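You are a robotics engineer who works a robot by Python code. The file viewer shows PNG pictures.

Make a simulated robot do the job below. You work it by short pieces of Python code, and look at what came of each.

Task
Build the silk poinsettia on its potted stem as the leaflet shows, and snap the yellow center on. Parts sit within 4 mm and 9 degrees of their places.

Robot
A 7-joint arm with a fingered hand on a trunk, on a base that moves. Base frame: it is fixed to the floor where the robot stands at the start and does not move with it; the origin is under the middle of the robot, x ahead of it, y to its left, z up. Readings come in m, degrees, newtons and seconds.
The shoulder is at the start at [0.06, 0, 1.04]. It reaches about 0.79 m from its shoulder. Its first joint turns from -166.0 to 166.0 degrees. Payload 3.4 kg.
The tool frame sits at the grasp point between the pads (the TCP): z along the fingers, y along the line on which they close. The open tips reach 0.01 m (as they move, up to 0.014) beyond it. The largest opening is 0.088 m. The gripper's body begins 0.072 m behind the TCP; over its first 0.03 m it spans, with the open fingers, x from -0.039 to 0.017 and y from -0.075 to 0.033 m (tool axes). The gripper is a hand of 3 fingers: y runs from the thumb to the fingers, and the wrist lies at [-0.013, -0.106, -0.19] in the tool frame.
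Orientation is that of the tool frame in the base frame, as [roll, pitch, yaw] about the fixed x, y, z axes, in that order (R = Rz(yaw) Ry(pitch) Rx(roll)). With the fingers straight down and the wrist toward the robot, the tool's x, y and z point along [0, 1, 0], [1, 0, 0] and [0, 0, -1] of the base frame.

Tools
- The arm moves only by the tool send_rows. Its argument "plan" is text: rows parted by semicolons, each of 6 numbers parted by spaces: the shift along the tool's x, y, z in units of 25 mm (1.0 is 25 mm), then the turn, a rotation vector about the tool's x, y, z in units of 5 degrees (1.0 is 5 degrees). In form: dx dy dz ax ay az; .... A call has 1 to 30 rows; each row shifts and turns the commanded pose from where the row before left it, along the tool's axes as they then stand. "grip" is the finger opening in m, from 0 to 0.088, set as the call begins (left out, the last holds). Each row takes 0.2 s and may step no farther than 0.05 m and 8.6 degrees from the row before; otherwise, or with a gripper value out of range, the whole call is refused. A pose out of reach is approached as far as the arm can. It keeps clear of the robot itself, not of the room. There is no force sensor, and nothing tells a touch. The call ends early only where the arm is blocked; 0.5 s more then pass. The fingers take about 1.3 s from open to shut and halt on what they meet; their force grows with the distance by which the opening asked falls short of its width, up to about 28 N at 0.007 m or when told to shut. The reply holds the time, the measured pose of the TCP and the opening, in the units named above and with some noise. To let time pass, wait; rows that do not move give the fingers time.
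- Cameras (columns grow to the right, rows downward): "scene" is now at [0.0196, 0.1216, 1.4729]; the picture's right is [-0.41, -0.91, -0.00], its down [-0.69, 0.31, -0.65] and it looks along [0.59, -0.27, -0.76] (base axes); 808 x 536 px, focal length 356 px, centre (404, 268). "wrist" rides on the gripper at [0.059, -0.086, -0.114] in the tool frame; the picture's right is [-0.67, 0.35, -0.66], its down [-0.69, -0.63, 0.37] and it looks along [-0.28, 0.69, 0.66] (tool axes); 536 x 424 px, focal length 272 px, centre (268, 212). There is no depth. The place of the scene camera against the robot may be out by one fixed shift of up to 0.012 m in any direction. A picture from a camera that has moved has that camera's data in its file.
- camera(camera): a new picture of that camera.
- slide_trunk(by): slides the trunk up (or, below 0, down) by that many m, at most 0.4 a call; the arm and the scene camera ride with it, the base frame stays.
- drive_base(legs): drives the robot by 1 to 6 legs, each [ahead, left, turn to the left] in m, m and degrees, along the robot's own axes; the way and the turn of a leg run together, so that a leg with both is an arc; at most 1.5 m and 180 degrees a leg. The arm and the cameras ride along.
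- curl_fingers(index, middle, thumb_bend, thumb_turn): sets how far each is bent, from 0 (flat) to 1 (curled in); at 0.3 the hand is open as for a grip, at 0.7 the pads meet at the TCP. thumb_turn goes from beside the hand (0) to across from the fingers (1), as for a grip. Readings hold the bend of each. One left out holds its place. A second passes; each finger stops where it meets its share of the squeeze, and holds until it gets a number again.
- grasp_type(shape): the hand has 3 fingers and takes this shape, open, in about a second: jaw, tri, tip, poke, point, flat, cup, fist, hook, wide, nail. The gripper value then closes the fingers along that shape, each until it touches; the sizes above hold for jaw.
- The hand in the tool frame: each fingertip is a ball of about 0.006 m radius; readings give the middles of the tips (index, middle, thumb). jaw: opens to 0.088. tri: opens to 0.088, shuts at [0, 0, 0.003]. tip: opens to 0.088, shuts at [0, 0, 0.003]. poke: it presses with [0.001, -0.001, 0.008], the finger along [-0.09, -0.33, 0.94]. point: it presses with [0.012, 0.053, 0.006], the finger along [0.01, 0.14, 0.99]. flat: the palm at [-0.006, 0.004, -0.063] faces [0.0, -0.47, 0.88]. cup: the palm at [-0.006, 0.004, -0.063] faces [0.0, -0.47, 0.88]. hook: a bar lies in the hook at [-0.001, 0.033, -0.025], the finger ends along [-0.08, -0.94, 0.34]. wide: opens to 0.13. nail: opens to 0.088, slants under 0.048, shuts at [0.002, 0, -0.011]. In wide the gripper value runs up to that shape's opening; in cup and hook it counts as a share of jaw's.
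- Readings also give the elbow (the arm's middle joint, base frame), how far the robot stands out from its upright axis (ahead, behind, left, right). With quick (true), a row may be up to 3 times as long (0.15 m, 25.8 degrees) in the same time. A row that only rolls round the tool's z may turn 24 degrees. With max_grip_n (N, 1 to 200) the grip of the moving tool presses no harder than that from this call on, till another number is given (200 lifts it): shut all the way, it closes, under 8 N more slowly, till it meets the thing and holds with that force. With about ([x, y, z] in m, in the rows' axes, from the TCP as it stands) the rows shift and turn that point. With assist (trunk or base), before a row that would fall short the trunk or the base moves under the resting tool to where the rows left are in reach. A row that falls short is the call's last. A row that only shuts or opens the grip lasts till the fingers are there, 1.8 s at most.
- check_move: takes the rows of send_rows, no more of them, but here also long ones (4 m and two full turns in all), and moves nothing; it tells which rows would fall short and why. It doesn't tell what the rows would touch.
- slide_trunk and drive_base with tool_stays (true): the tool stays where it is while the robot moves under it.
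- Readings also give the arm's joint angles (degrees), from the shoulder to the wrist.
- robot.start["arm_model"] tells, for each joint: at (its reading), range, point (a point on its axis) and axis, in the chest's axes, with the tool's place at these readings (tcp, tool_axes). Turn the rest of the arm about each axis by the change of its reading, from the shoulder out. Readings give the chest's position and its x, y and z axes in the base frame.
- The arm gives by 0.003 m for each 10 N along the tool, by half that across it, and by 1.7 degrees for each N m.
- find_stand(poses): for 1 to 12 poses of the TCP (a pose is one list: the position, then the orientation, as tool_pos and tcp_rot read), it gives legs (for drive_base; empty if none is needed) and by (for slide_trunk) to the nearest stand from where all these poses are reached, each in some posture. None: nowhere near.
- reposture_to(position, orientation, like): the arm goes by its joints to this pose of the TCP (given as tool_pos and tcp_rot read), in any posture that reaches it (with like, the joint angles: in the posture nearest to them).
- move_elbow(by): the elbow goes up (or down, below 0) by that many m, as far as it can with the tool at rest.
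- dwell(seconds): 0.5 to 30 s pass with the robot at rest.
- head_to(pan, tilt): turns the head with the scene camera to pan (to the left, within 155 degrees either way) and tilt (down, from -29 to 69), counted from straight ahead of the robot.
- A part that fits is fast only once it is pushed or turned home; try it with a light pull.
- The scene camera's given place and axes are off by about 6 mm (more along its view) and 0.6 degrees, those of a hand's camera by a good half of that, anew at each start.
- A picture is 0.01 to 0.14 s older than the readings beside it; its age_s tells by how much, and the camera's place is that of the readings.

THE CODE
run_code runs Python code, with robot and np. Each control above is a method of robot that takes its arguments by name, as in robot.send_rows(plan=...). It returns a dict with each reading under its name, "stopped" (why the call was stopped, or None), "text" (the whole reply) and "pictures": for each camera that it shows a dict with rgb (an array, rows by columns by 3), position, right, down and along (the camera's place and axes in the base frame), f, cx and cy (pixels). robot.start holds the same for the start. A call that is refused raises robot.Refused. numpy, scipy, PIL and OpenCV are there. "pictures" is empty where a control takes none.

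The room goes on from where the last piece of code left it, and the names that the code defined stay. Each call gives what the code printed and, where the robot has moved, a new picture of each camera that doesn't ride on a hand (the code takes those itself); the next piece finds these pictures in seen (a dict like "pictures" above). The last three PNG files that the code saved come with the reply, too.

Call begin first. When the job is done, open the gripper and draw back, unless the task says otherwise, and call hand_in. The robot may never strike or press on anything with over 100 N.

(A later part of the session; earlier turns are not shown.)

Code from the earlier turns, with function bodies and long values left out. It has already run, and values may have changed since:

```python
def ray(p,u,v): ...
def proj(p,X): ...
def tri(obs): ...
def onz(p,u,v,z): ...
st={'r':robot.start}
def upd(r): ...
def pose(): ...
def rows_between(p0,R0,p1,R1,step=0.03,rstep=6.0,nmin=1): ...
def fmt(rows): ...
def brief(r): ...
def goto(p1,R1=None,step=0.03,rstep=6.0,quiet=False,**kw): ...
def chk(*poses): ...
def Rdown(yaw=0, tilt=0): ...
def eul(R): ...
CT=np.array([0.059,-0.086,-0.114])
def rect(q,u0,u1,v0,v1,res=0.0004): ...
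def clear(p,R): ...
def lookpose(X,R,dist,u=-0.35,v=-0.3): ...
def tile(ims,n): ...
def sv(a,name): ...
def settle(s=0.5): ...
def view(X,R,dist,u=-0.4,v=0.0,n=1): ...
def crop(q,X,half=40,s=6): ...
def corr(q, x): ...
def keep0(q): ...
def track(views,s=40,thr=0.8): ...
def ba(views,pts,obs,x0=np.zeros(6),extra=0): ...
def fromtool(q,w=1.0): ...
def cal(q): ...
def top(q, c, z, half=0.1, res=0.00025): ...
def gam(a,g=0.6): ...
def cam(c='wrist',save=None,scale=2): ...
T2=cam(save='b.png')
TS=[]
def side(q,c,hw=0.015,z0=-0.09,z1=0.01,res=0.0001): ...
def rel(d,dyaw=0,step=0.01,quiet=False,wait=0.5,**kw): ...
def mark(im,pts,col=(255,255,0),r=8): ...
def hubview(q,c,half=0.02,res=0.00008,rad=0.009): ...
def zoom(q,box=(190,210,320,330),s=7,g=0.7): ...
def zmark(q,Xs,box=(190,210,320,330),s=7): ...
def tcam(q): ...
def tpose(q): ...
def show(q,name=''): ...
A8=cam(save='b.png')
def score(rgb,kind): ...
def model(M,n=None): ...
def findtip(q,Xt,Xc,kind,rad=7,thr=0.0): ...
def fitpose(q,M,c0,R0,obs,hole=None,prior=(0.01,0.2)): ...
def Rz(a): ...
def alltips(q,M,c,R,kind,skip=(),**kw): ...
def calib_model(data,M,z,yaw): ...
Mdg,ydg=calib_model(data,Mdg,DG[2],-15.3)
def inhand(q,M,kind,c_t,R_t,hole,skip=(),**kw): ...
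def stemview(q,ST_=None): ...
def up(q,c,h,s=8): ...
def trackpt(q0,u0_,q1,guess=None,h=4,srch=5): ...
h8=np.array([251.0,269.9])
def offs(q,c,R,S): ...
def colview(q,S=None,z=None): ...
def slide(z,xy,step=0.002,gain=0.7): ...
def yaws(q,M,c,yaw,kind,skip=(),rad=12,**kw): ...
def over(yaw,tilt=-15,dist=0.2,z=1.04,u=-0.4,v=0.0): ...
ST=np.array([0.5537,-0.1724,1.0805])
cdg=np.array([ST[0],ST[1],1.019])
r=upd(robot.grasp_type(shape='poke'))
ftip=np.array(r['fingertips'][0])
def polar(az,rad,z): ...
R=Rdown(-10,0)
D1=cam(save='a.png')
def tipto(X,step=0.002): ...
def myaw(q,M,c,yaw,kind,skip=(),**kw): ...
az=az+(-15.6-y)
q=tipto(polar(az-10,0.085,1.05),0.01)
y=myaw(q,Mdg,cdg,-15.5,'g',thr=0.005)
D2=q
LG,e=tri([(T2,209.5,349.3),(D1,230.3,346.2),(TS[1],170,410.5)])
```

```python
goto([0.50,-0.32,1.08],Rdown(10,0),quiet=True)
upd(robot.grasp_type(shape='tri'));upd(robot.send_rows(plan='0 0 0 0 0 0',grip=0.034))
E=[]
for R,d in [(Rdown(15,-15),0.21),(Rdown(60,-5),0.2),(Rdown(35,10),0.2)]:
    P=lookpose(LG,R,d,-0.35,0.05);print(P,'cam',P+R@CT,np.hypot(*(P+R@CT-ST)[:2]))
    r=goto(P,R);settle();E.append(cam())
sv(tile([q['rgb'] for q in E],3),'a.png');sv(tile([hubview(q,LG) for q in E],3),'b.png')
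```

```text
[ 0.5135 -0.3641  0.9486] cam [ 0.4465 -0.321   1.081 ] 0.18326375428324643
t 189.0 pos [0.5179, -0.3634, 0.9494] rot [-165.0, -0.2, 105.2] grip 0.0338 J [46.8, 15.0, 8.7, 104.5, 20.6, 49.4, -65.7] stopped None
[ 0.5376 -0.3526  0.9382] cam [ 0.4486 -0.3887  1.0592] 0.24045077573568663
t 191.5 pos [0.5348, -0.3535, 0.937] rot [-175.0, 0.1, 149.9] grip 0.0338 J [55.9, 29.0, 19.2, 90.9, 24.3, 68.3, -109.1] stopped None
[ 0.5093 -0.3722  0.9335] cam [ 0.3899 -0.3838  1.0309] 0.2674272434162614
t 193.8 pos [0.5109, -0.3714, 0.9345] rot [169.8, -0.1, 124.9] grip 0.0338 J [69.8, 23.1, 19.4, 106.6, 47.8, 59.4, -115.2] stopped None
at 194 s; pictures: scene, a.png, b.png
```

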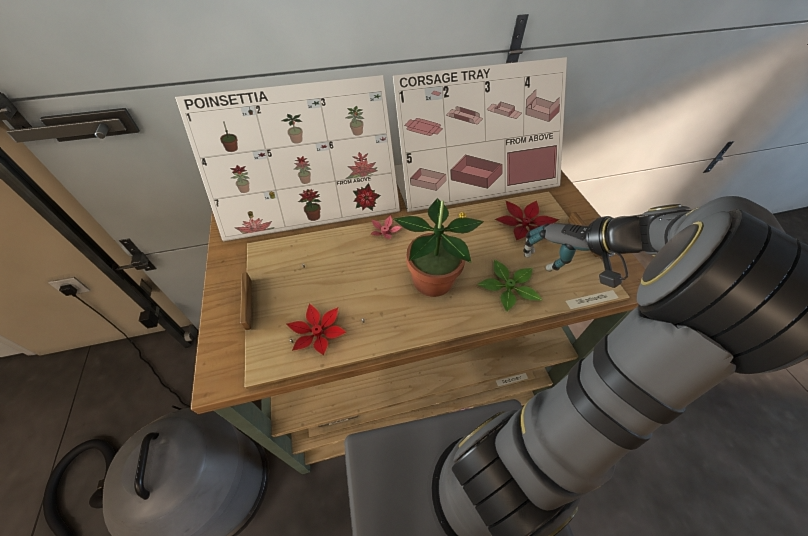

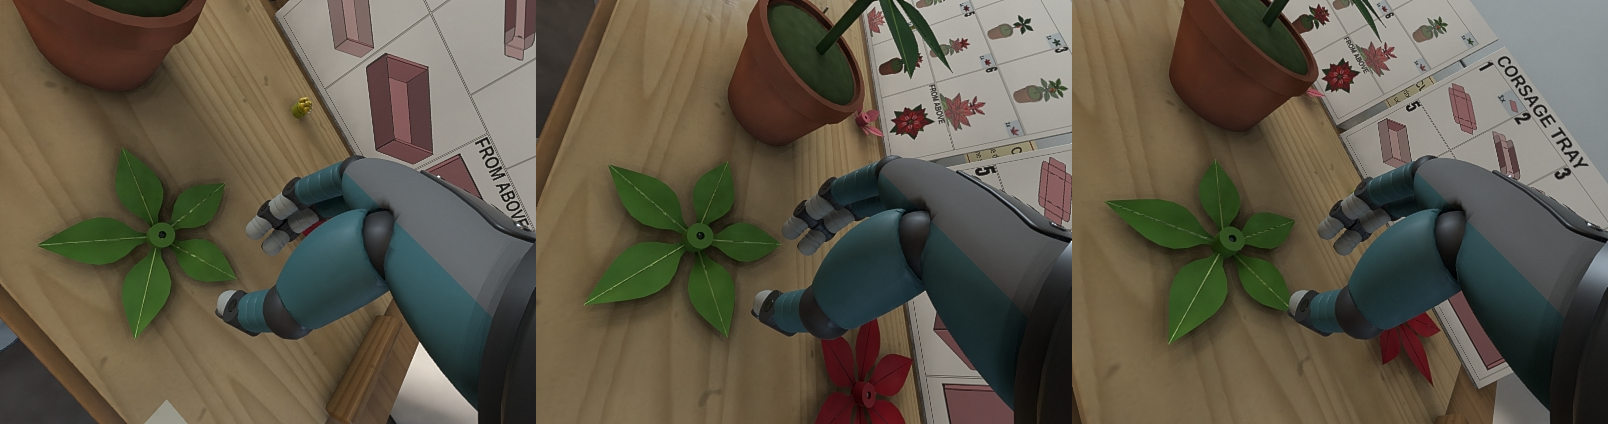

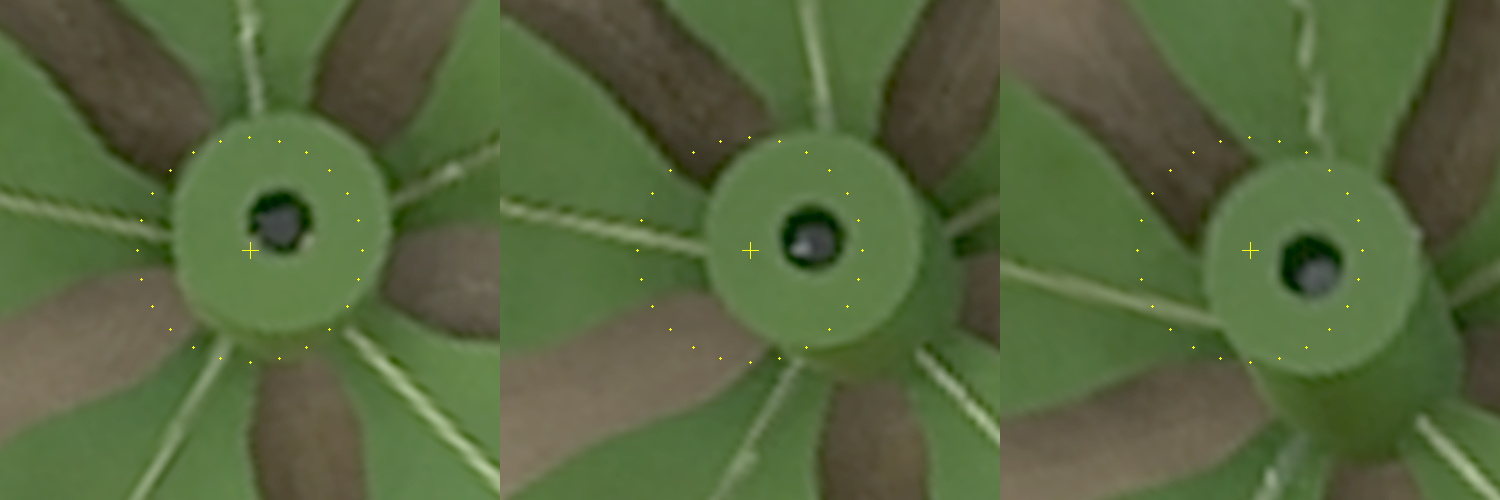

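```python
def hpx(q,c,x,y,res=0.00008,n=250): return proj(q,np.array(c)+[(n-y)*res,(n-x)*res,0])
hs=[hpx(E[0],LG,281,221),hpx(E[1],LG,313,237),hpx(E[2],LG,311,265),hpx(D1,LG,248,240),hpx(D2,LG,252,232)]
LG2,e=tri([(q,*h) for q,h in zip(E+[D1,D2],hs)]);print(LG2,e)
Mlg=dict(n=5,r=0.067,dz=-0.008)
data=[(q,h,alltips(q,Mlg,LG2,Rz(8.3),'g',rad=10,thr=0.01)) for q,h in zip(E+[D1,D2],hs)]
print([list(d[2]) for d in data])
Mlg,ylg=calib_model(data,Mlg,LG2[2],8.3)
sv(tile([mark(q['rgb'],list(o.values()),r=4) for q,h,o in data[:3]],3),'a.png')
```

```text
[ 0.5074 -0.3248  0.8738] [array([-0.8,  1.2]), array([ 0.2, -0.4]), array([0.2, 0. ]), array([-0.1, -0.6]), array([ 0.2, -0.2])]
[[0, 1, 2, 3, 4], [1, 2, 3, 4], [0, 1, 2, 3, 4], [1, 2, 3, 4], [0, 1, 2, 3, 4]]
model [ 0.0694 -0.0048  7.556 ] rms 0.7604476870549252
at 194 s; pictures: a.png
```

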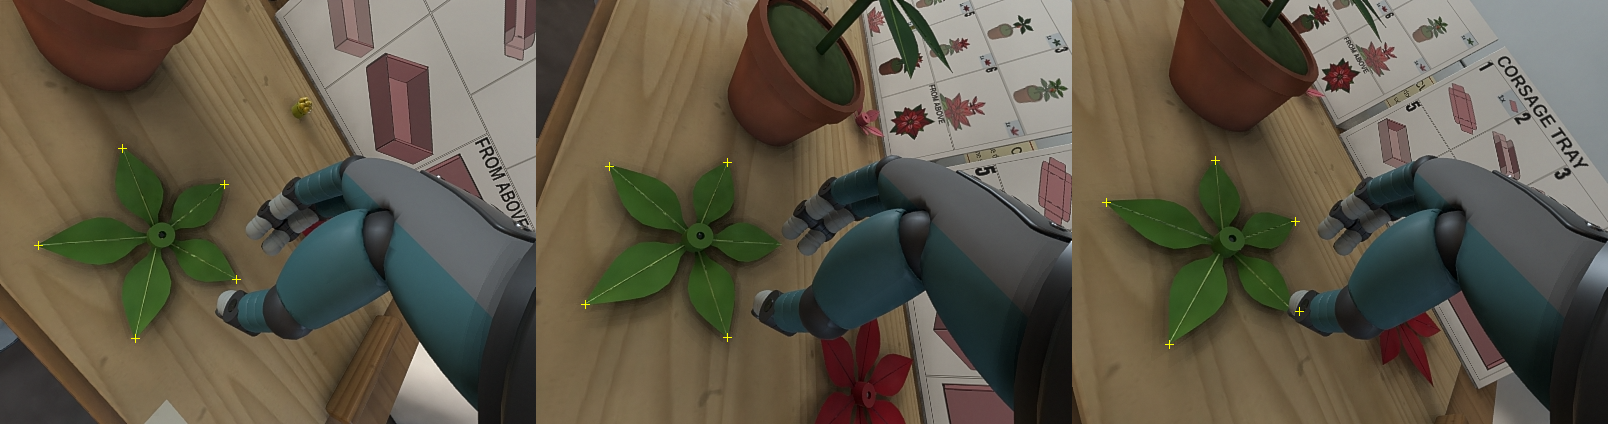

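```python
LG=LG2.copy();LG[2]=0.8735
def fine(P,step=0.004,tol=0.0007,n=2,gain=0.8):
    for i in range(n):
        q=cam();p,_=tpose(q);d=np.array(P)-p
        if np.abs(d).max()<tol:break
        rel(d*(1 if np.linalg.norm(d)>0.003 else gain),step=step,quiet=True)
    q=cam();show(q);return q
R=Rdown(43.6,0)
goto([LG[0],LG[1],0.90],R,grip=0.030);settle();F1=cam()
F2=fine(LG+[0,0,0.008]-R@np.array([0,0.0,0]),n=2)
sv(tile([hubview(F1,LG),hubview(F2,LG)],2),'a.png');sv(zmark(F2,[LG]),'b.png')
```

```text
t 195.3 pos [0.508, -0.3242, 0.8993] rot [-179.9, -0.1, 133.5] grip 0.0305 J [61.8, 21.5, 20.1, 111.9, 38.6, 52.5, -112.0] stopped None
 fused [ 0.5067 -0.3242  0.8823] [-179.9277   -0.0431  133.5938] read [ 0.5059 -0.3245  0.8819] cam-read mm [1.5749 0.5728 0.7312]
at 199 s; pictures: scene, a.png, b.png
```

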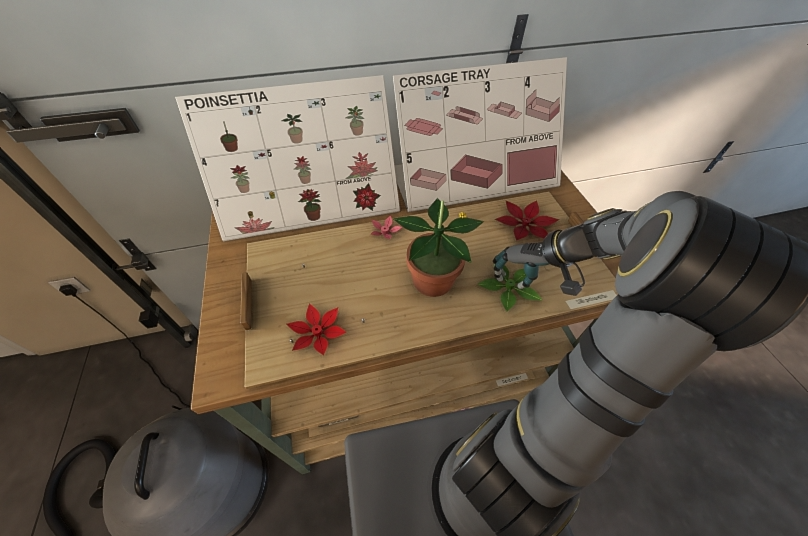

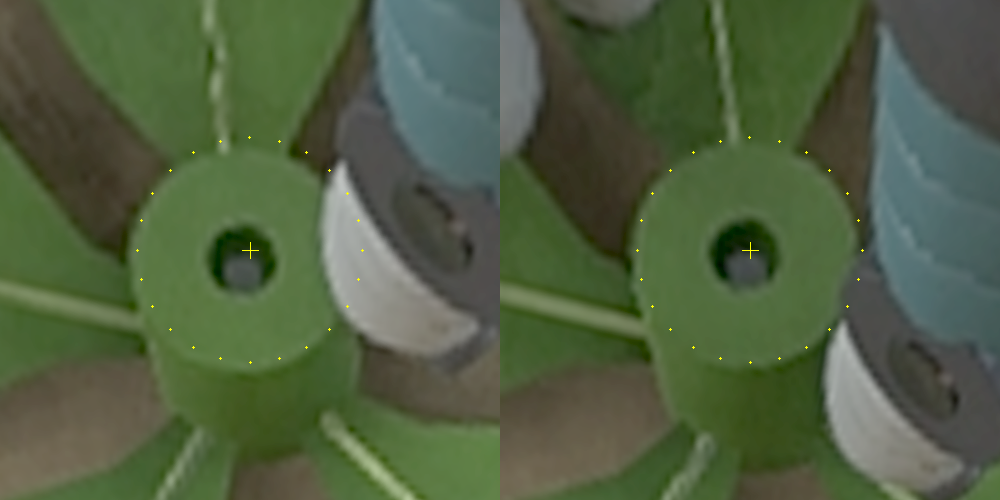

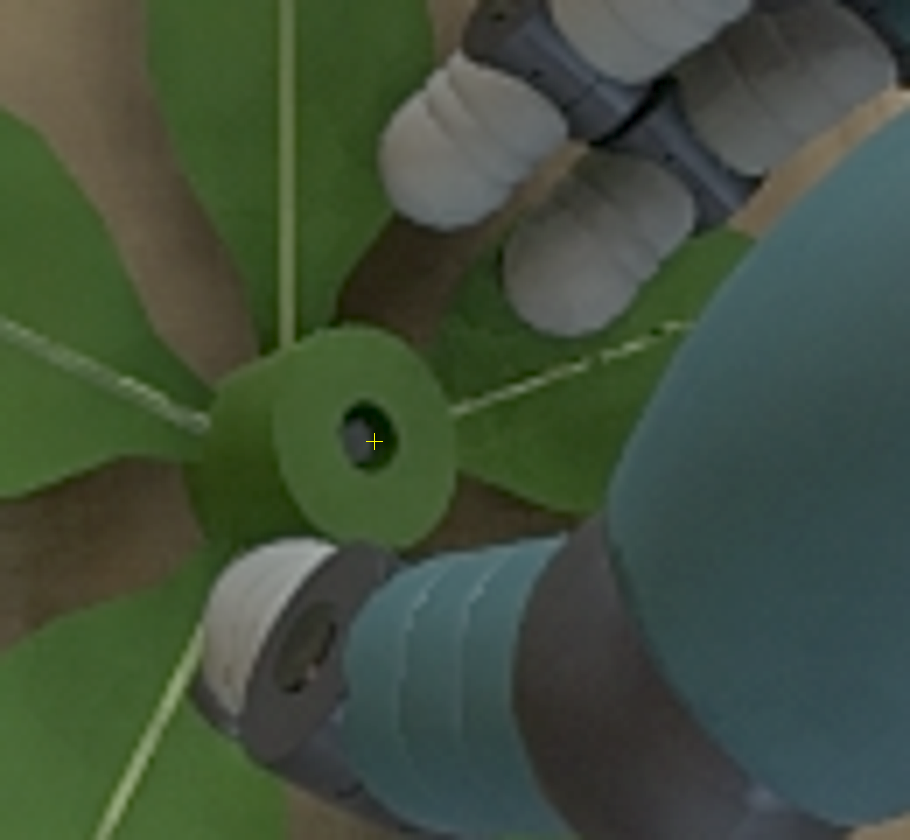

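```python
LG=np.array([0.5072,-0.3243,0.8731])
F3=fine(LG+[0,0,0.0012],step=0.002,n=1)
print(st['r']['fingertips'])
r=upd(robot.send_rows(plan='0 0 0 0 0 0',grip=0.0,max_grip_n=5));r=settle(1.0);brief(r);print(r['fingertips'],r['bend'])
F4=cam();show(F4)
r=rel([0,0,0.006],step=0.0015);F5=cam();print(r['fingertips'])
sv(tile([zmark(F3,[LG],s=5),zmark(F4,[LG],s=5),zmark(F5,[LG],s=5)],3),'a.png')
```

```text
fused [ 0.5077 -0.3243  0.876 ] [179.9873  -0.0391 133.6335] read [ 0.5073 -0.3239  0.876 ] cam-read mm [ 0.8652 -0.8017 -0.0575]
[[0.0071, 0.0204, 0.0045], [-0.0067, 0.0211, 0.0031], [0.0, -0.0207, 0.0025]]
t 202.7 pos [0.5074, -0.3233, 0.8753] rot [-179.8, 0.0, 133.6] grip 0.0098 J [61.5, 25.1, 20.1, 112.4, 39.2, 49.0, -114.4] stopped None
[[0.0073, 0.0093, 0.0024], [-0.0067, 0.0079, 0.0043], [-0.0002, -0.0144, 0.0031]] [0.67, 0.68, 0.62, 1.0]
 fused [ 0.5084 -0.3245  0.8749] [-179.9174   -0.0289  133.584 ] read [ 0.5074 -0.3233  0.8753] cam-read mm [ 1.9324 -2.3942 -0.8229]
t 204.3 pos [0.5071, -0.3247, 0.8796] rot [-179.8, 0.1, 133.6] grip 0.0085 J [61.5, 24.4, 20.1, 112.3, 39.0, 49.6, -114.0] stopped None
[[0.0077, 0.009, 0.0041], [-0.0067, 0.0079, 0.0043], [-0.0002, -0.0144, 0.0031]]
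at 204 s; pictures: scene, a.png
```

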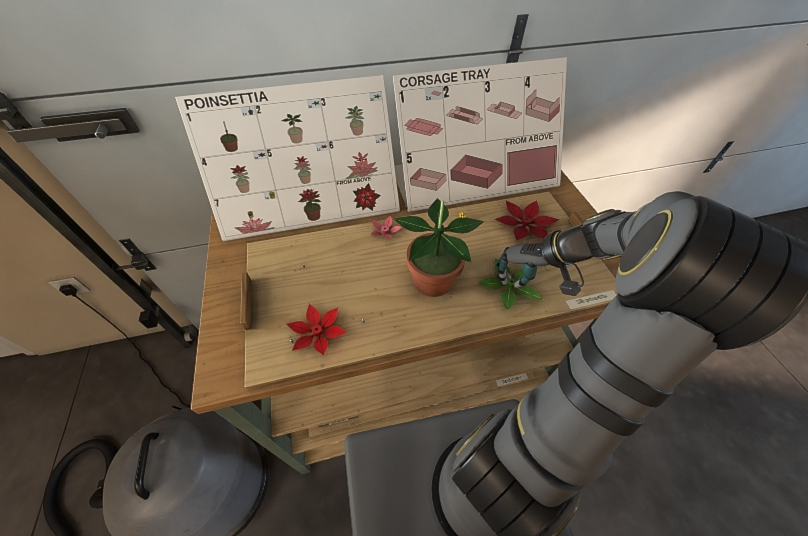

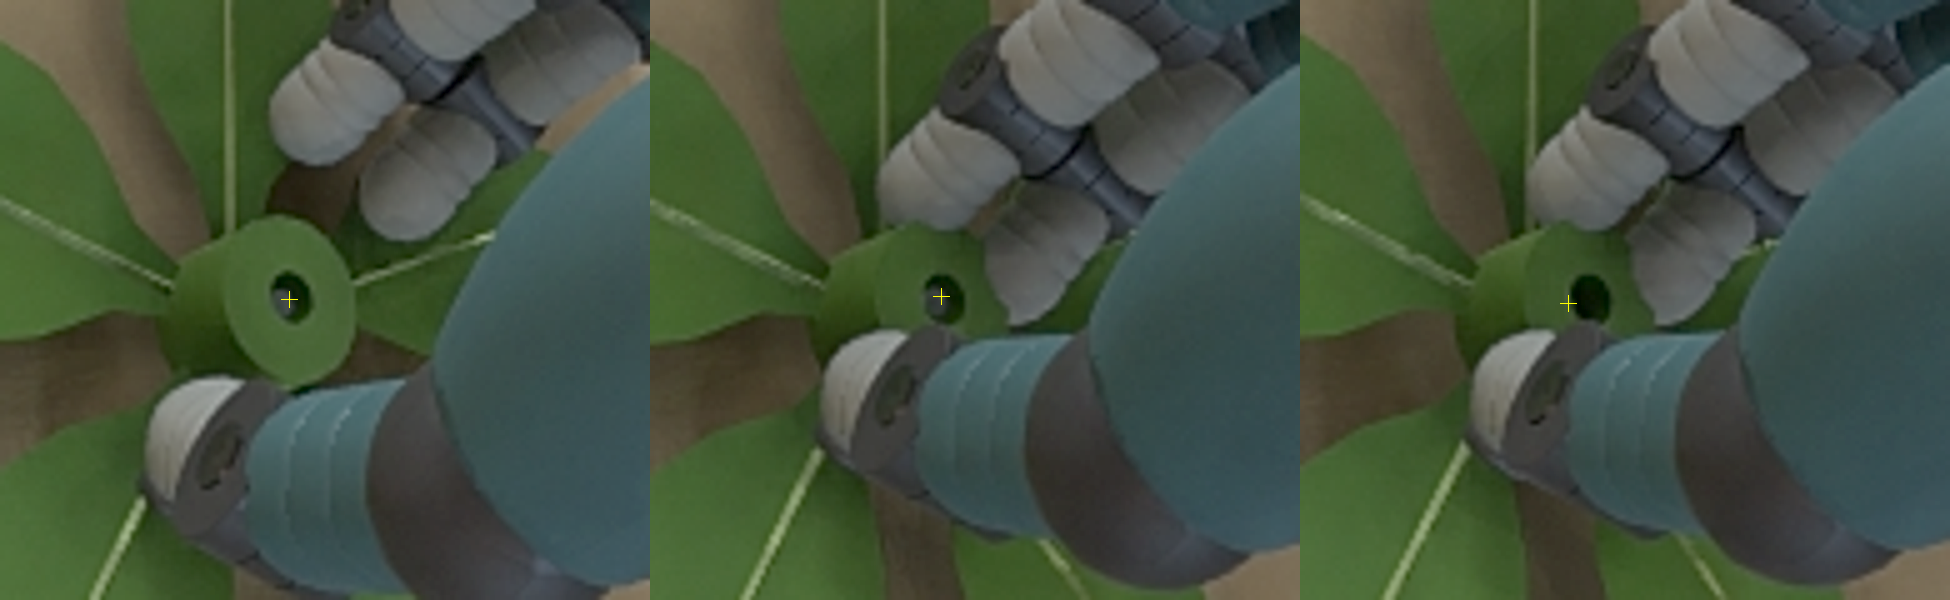

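```python
rel([0,0,0.015],step=0.003,quiet=True,wait=0)
rel([0,-0.02,0.03],step=0.01,quiet=True);F6=cam()
hF3=np.array([190+291/5,210+298/5])
p,R_=tpose(F3)
c3,R3,o=inhand(F3,Mlg,'g',R_.T@(LG-p),R_.T@Rz(ylg),hF3,skip=(0,3),thr=0.01)
def holept(q,guess):
    h,s_=trackpt(A8,h8-[0,1.5],q,np.array(guess)-[0,1.5],h=4,srch=5);return h+[0,1.5]
hF=holept(F6,[248,270]);print(hF)
cF,RF,o=inhand(F6,Mlg,'g',c3,R3,hF,skip=(0,3),thr=0.01)
print(np.array(eul(tpose(F6)[1]@RF)))
sv(mark(zoom(F6,(40,120,340,424),3),[(np.array(u)-[40,120])*3 for u in list(o.values())+[hF]],r=5),'a.png')
goto([0.505,-0.345,1.13],Rdown(30,0),step=0.025,quiet=True)
R=Rdown(-17.4,0)
goto([ST[0],ST[1],1.13],R,step=0.02,rstep=4,quiet=True);settle()
G1=fine(ST+[0,0,0.022]-R@(cF-0.013*RF[:,2]),step=0.005,n=1)
hG=holept(G1,hF);cG,RG,o=inhand(G1,Mlg,'g',cF,RF,hG,skip=(0,3),thr=0.02);d=offs(G1,cG,RG,ST)
sv(mark(zoom(G1,(40,120,340,424),3),[(np.array(u)-[40,120])*3 for u in list(o.values())+[hG]],r=5),'b.png')
im,rt=stemview(G1);print(rt);sv(tile([im,hubview(G1,cdg)],2),'c.png')
```

```text
hub top (tool) mm [ 0.6144 -0.5606  2.1421] axis tilt deg (x,y) [1.0846 1.0528] bottom [ 0.3683 -0.7995 15.1375] tips [1, 2, 4] res [ 0.   0.3 -0.2  0.1 -0.3  0.1  0.2 -0.2]
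[248.375 270.   ]
hub top (tool) mm [ 0.323  -0.647   2.2762] axis tilt deg (x,y) [ 0.9318 -0.4085] bottom [ 0.1116 -0.5543 15.2742] tips [1, 2, 4] res [ 0.6  0.8 -0.7 -0.5  0.  -0.7  0.1  0.2]
[-0.5028 -0.8253  3.8928]
 fused [ 0.5555 -0.1734  1.1188] [179.9002   0.0715  72.7828] read [ 0.5559 -0.1746  1.1191] cam-read mm [-0.8668  2.3492 -0.5218]
hub top (tool) mm [ 0.738  -0.7946  1.7753] axis tilt deg (x,y) [-2.2109 -0.1869] bottom [ 1.2396 -0.7522 14.7656] tips [1, 2, 4] res [ 0.2  0.6 -0.5  0.  -0.4 -0.1  0.3 -0.1]
bottom [ 0.5551 -0.172   1.1041] stem-bottom mm [ -1.4342  -0.3561 -23.5707] part rpy [  1.8617   1.0936 -55.2678]
[-0.7971 -0.6038  0.    ]
at 215 s; pictures: scene, a.png, b.png, c.png
```

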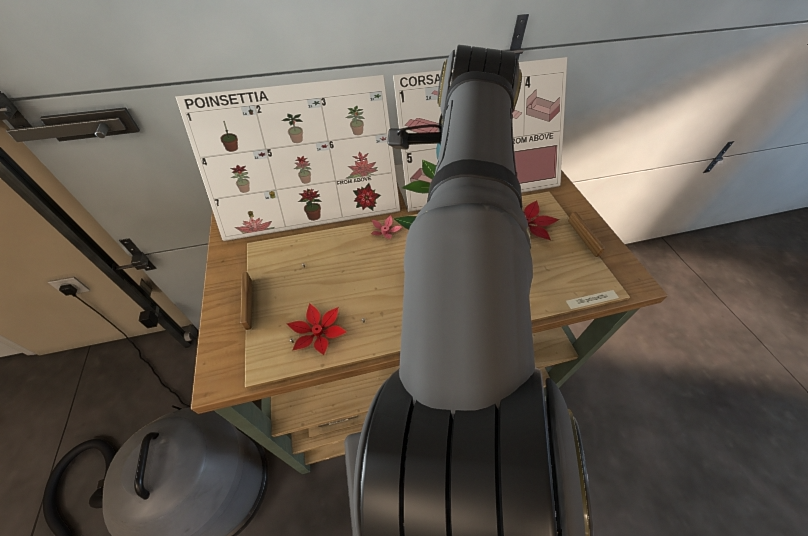

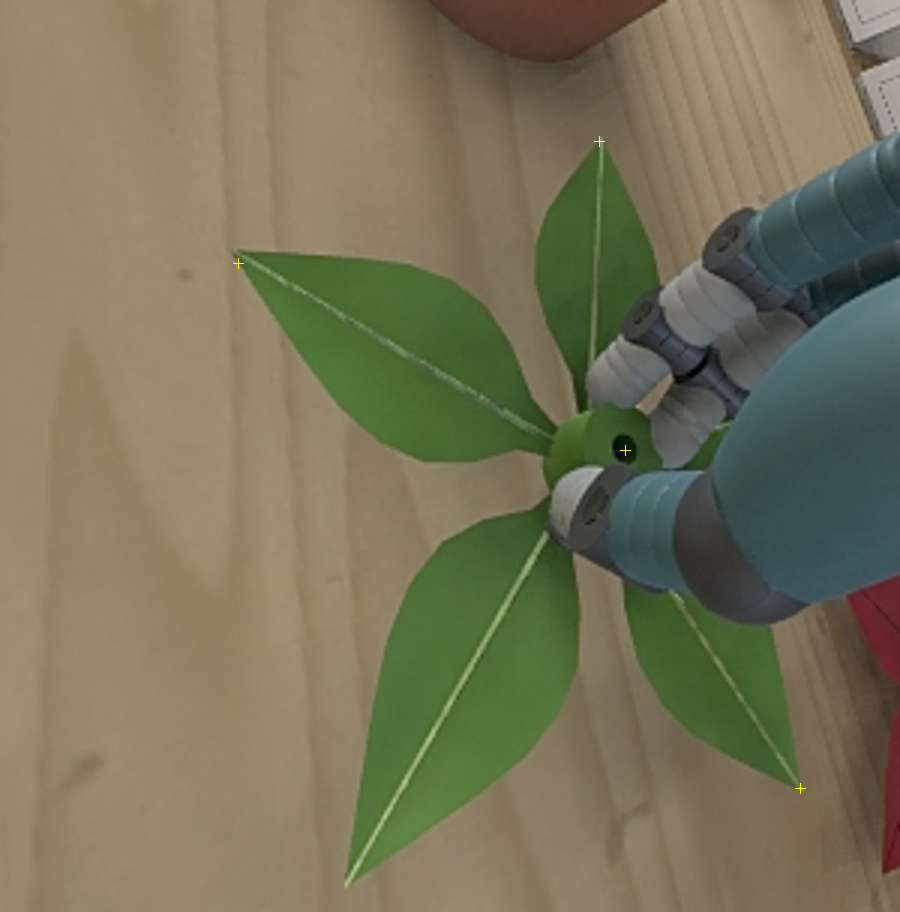

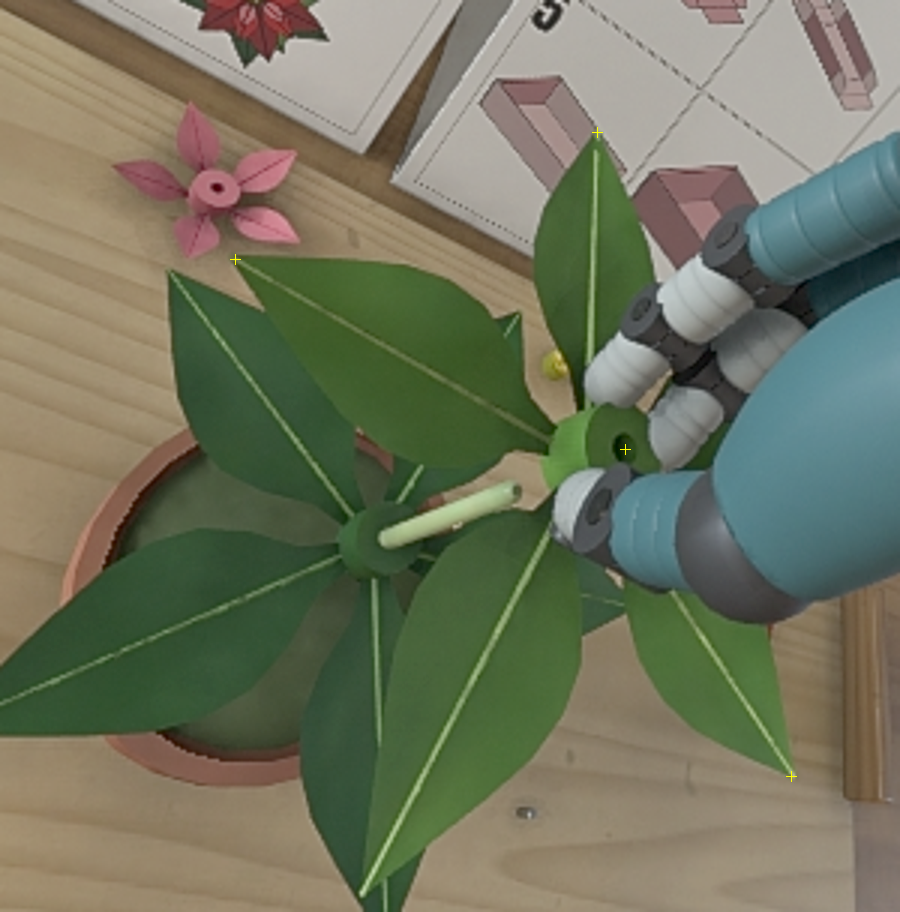

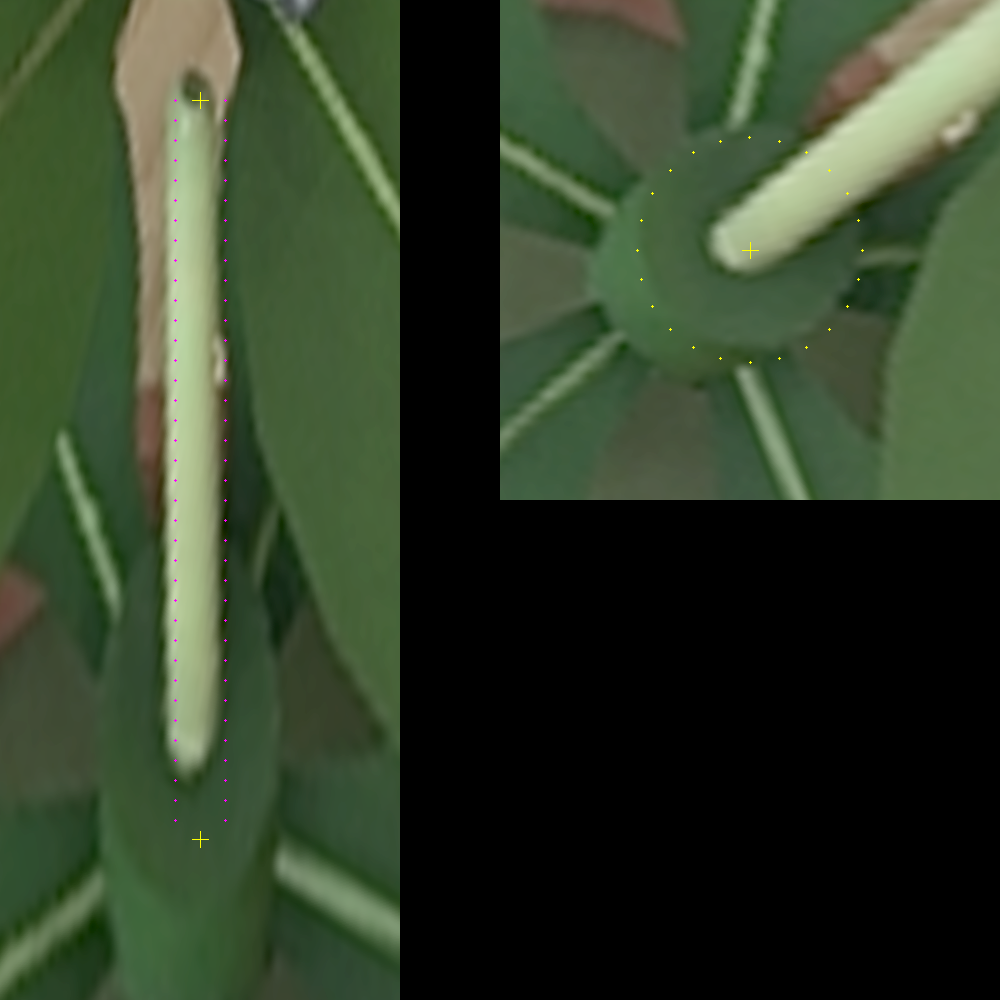

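```python
ST=ST+[0.0005,0.0,0];cdg[:2]=ST[:2]
def hov(q,M,kind,c,R,h,skip,zprev,thr,name='a.png'):
    h=holept(q,h);c,R,o=inhand(q,M,kind,c,R,h,skip=skip,thr=thr);d=offs(q,c,R,ST)
    im,rt=stemview(q);print('rt',rt)
    z=mark(zoom(q,(90,140,340,424),3),[(np.array(u)-[90,140])*3 for u in list(o.values())+[h]],r=5)
    out=np.zeros((1000,1650,3),np.uint8);out[:,:400]=im[:1000,:400];out[:500,400:900]=hubview(q,np.array([ST[0],ST[1],zprev]))[:500,:500]
    out[500:950,400:900]=zoom(q,(225,250,275,295),10,0.55);out[:852,900:]=z;sv(out,name)
    return c,R,h
rel([-0.0006,0,-0.018],dyaw=1.5,step=0.003,quiet=True);G2=cam();show(G2)
cG,RG,hG=hov(G2,Mlg,'g',cG,RG,hG,(0,),1.019,0.02)
```

```text
fused [ 0.5539 -0.1722  1.1   ] [-179.6567    0.1786   73.7901] read [ 0.5538 -0.1725  1.1009] cam-read mm [ 0.1914  0.6288 -1.7157]
hub top (tool) mm [ 1.3979 -1.7207  0.6872] axis tilt deg (x,y) [-1.5086  0.6143] bottom [ 1.7402 -1.86   13.6819] tips [1, 3, 4] res [-0.5 -0.4 -0.  -0.3 -0.   0.2  0.1  0.2]
bottom [ 0.5525 -0.17    1.0864] stem-bottom mm [ 1.6952 -2.3866 -5.8662] part rpy [  0.4567   1.5741 -54.2832]
rt [-0.785  -0.6195  0.    ]
at 217 s; pictures: scene, a.png
```

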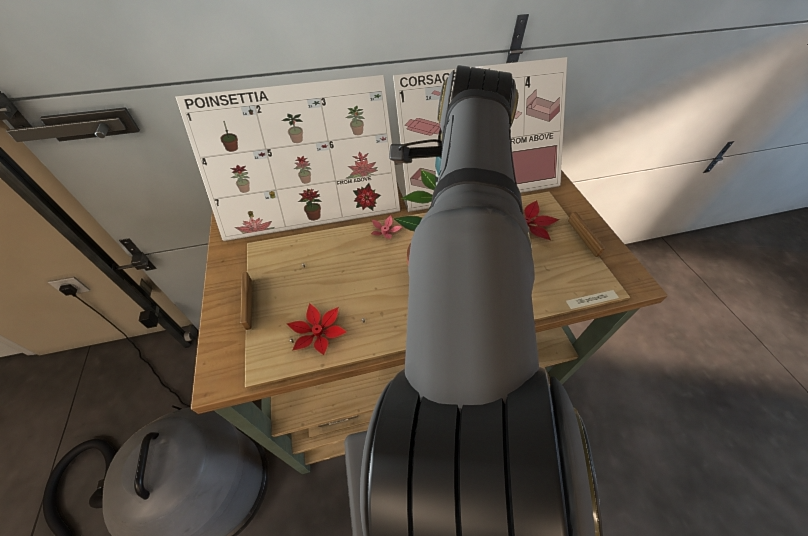

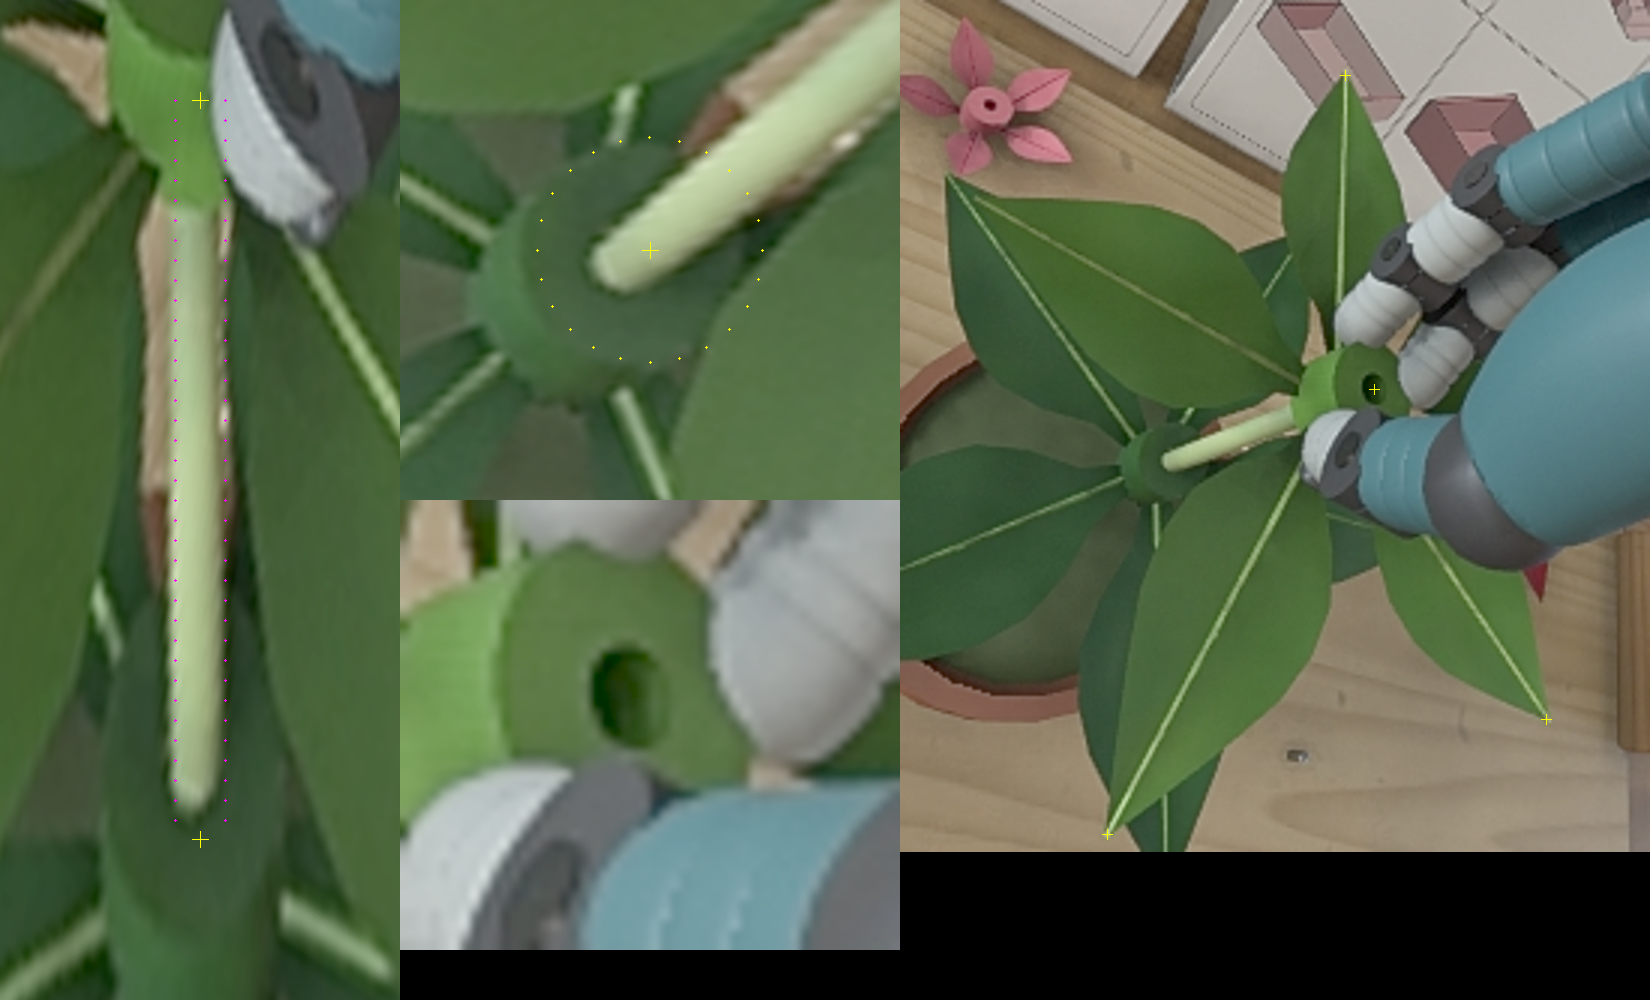

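```python
rel([0.0002,0.0002,-0.004],step=0.002,quiet=True,wait=0)
rel([0,0,-0.008],step=0.001,quiet=True);G3=cam();show(G3)
cG3,RG3,hG3=hov(G3,Mlg,'g',cG,RG,hG,(0,),1.019,0.02);print(hG,hG3,st['r']['fingertips'])
```

```text
fused [ 0.5548 -0.1723  1.0887] [-179.6829    0.1984   73.8145] read [ 0.5548 -0.172   1.089 ] cam-read mm [-0.0712 -0.676  -0.5517]
hub top (tool) mm [ 1.5975 -1.5766  0.5276] axis tilt deg (x,y) [-0.2965  0.2351] bottom [ 1.6648 -1.6299 13.5273] tips [1, 3, 4] res [-0.5 -0.2 -0.2 -0.2 -0.1  0.   0.2  0.1]
bottom [ 0.5536 -0.1703  1.0752] stem-bottom mm [ 0.6218 -2.091   5.2996] part rpy [ -0.2646   0.4945 -54.4139]
rt [-0.7885 -0.615   0.    ]
[248.    269.625] [248.    269.125] [[0.0074, 0.0087, 0.0032], [-0.0074, 0.007, 0.0027], [0.0, -0.0149, 0.0024]]
at 220 s; pictures: scene, a.png
```

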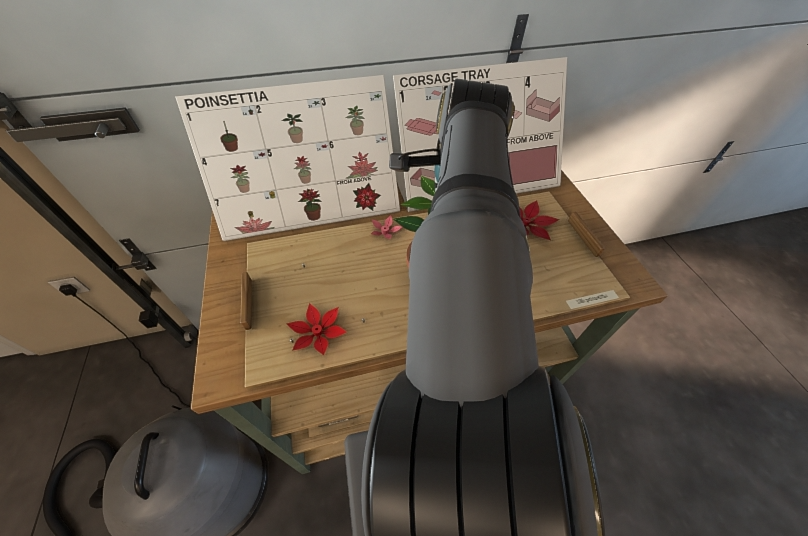

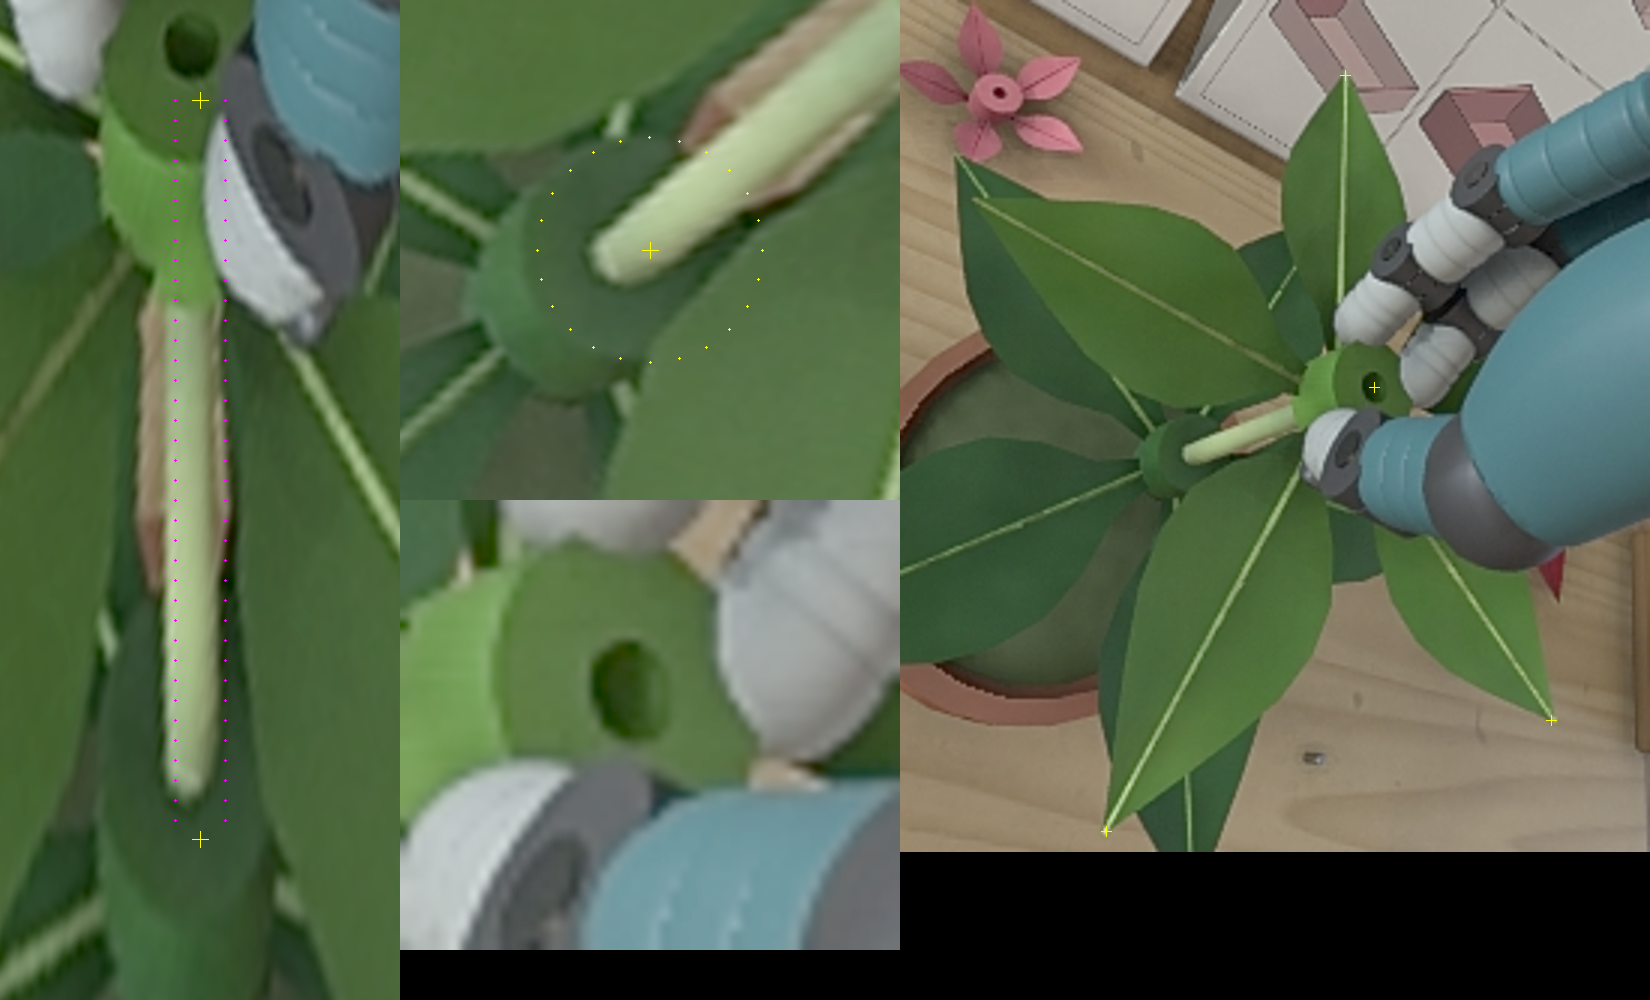

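```python
rel([0,0,-0.014],step=0.001,quiet=True);G4=cam();show(G4)
ok=G4['rgb'][266:272,246:254].mean()>1.25*G3['rgb'][266:272,246:254].mean();print(ok)
ims=[zoom(G4,(140,190,340,360),4)]
if ok:
    rel([0,0,-0.036],step=0.002,quiet=True);G5=cam(save='b.png');show(G5);ims.append(zoom(G5,(140,190,340,360),4))
    p,_=tpose(G5);print(st['r']['fingertips'])
    myaw(G5,Mlg,np.array([ST[0],ST[1],p[2]-0.002]),18,'g',thr=0.02)
sv(tile(ims,2),'a.png')
```

```text
fused [ 0.5553 -0.1725  1.0742] [-179.6579    0.1796   73.792 ] read [ 0.5558 -0.1732  1.0741] cam-read mm [-0.9094  1.4731  0.1357]
True
 fused [ 0.5549 -0.1725  1.0389] [-179.6515    0.1866   73.7701] read [ 0.5544 -0.1725  1.0393] cam-read mm [ 0.9062  0.0596 -0.814 ]
[[0.0069, 0.0083, 0.0023], [-0.0074, 0.007, 0.0027], [0.0013, -0.0148, 0.0021]]
yaws [16.8 15.7 15.4 15.6]
at 228 s; pictures: scene, b.png, a.png
```

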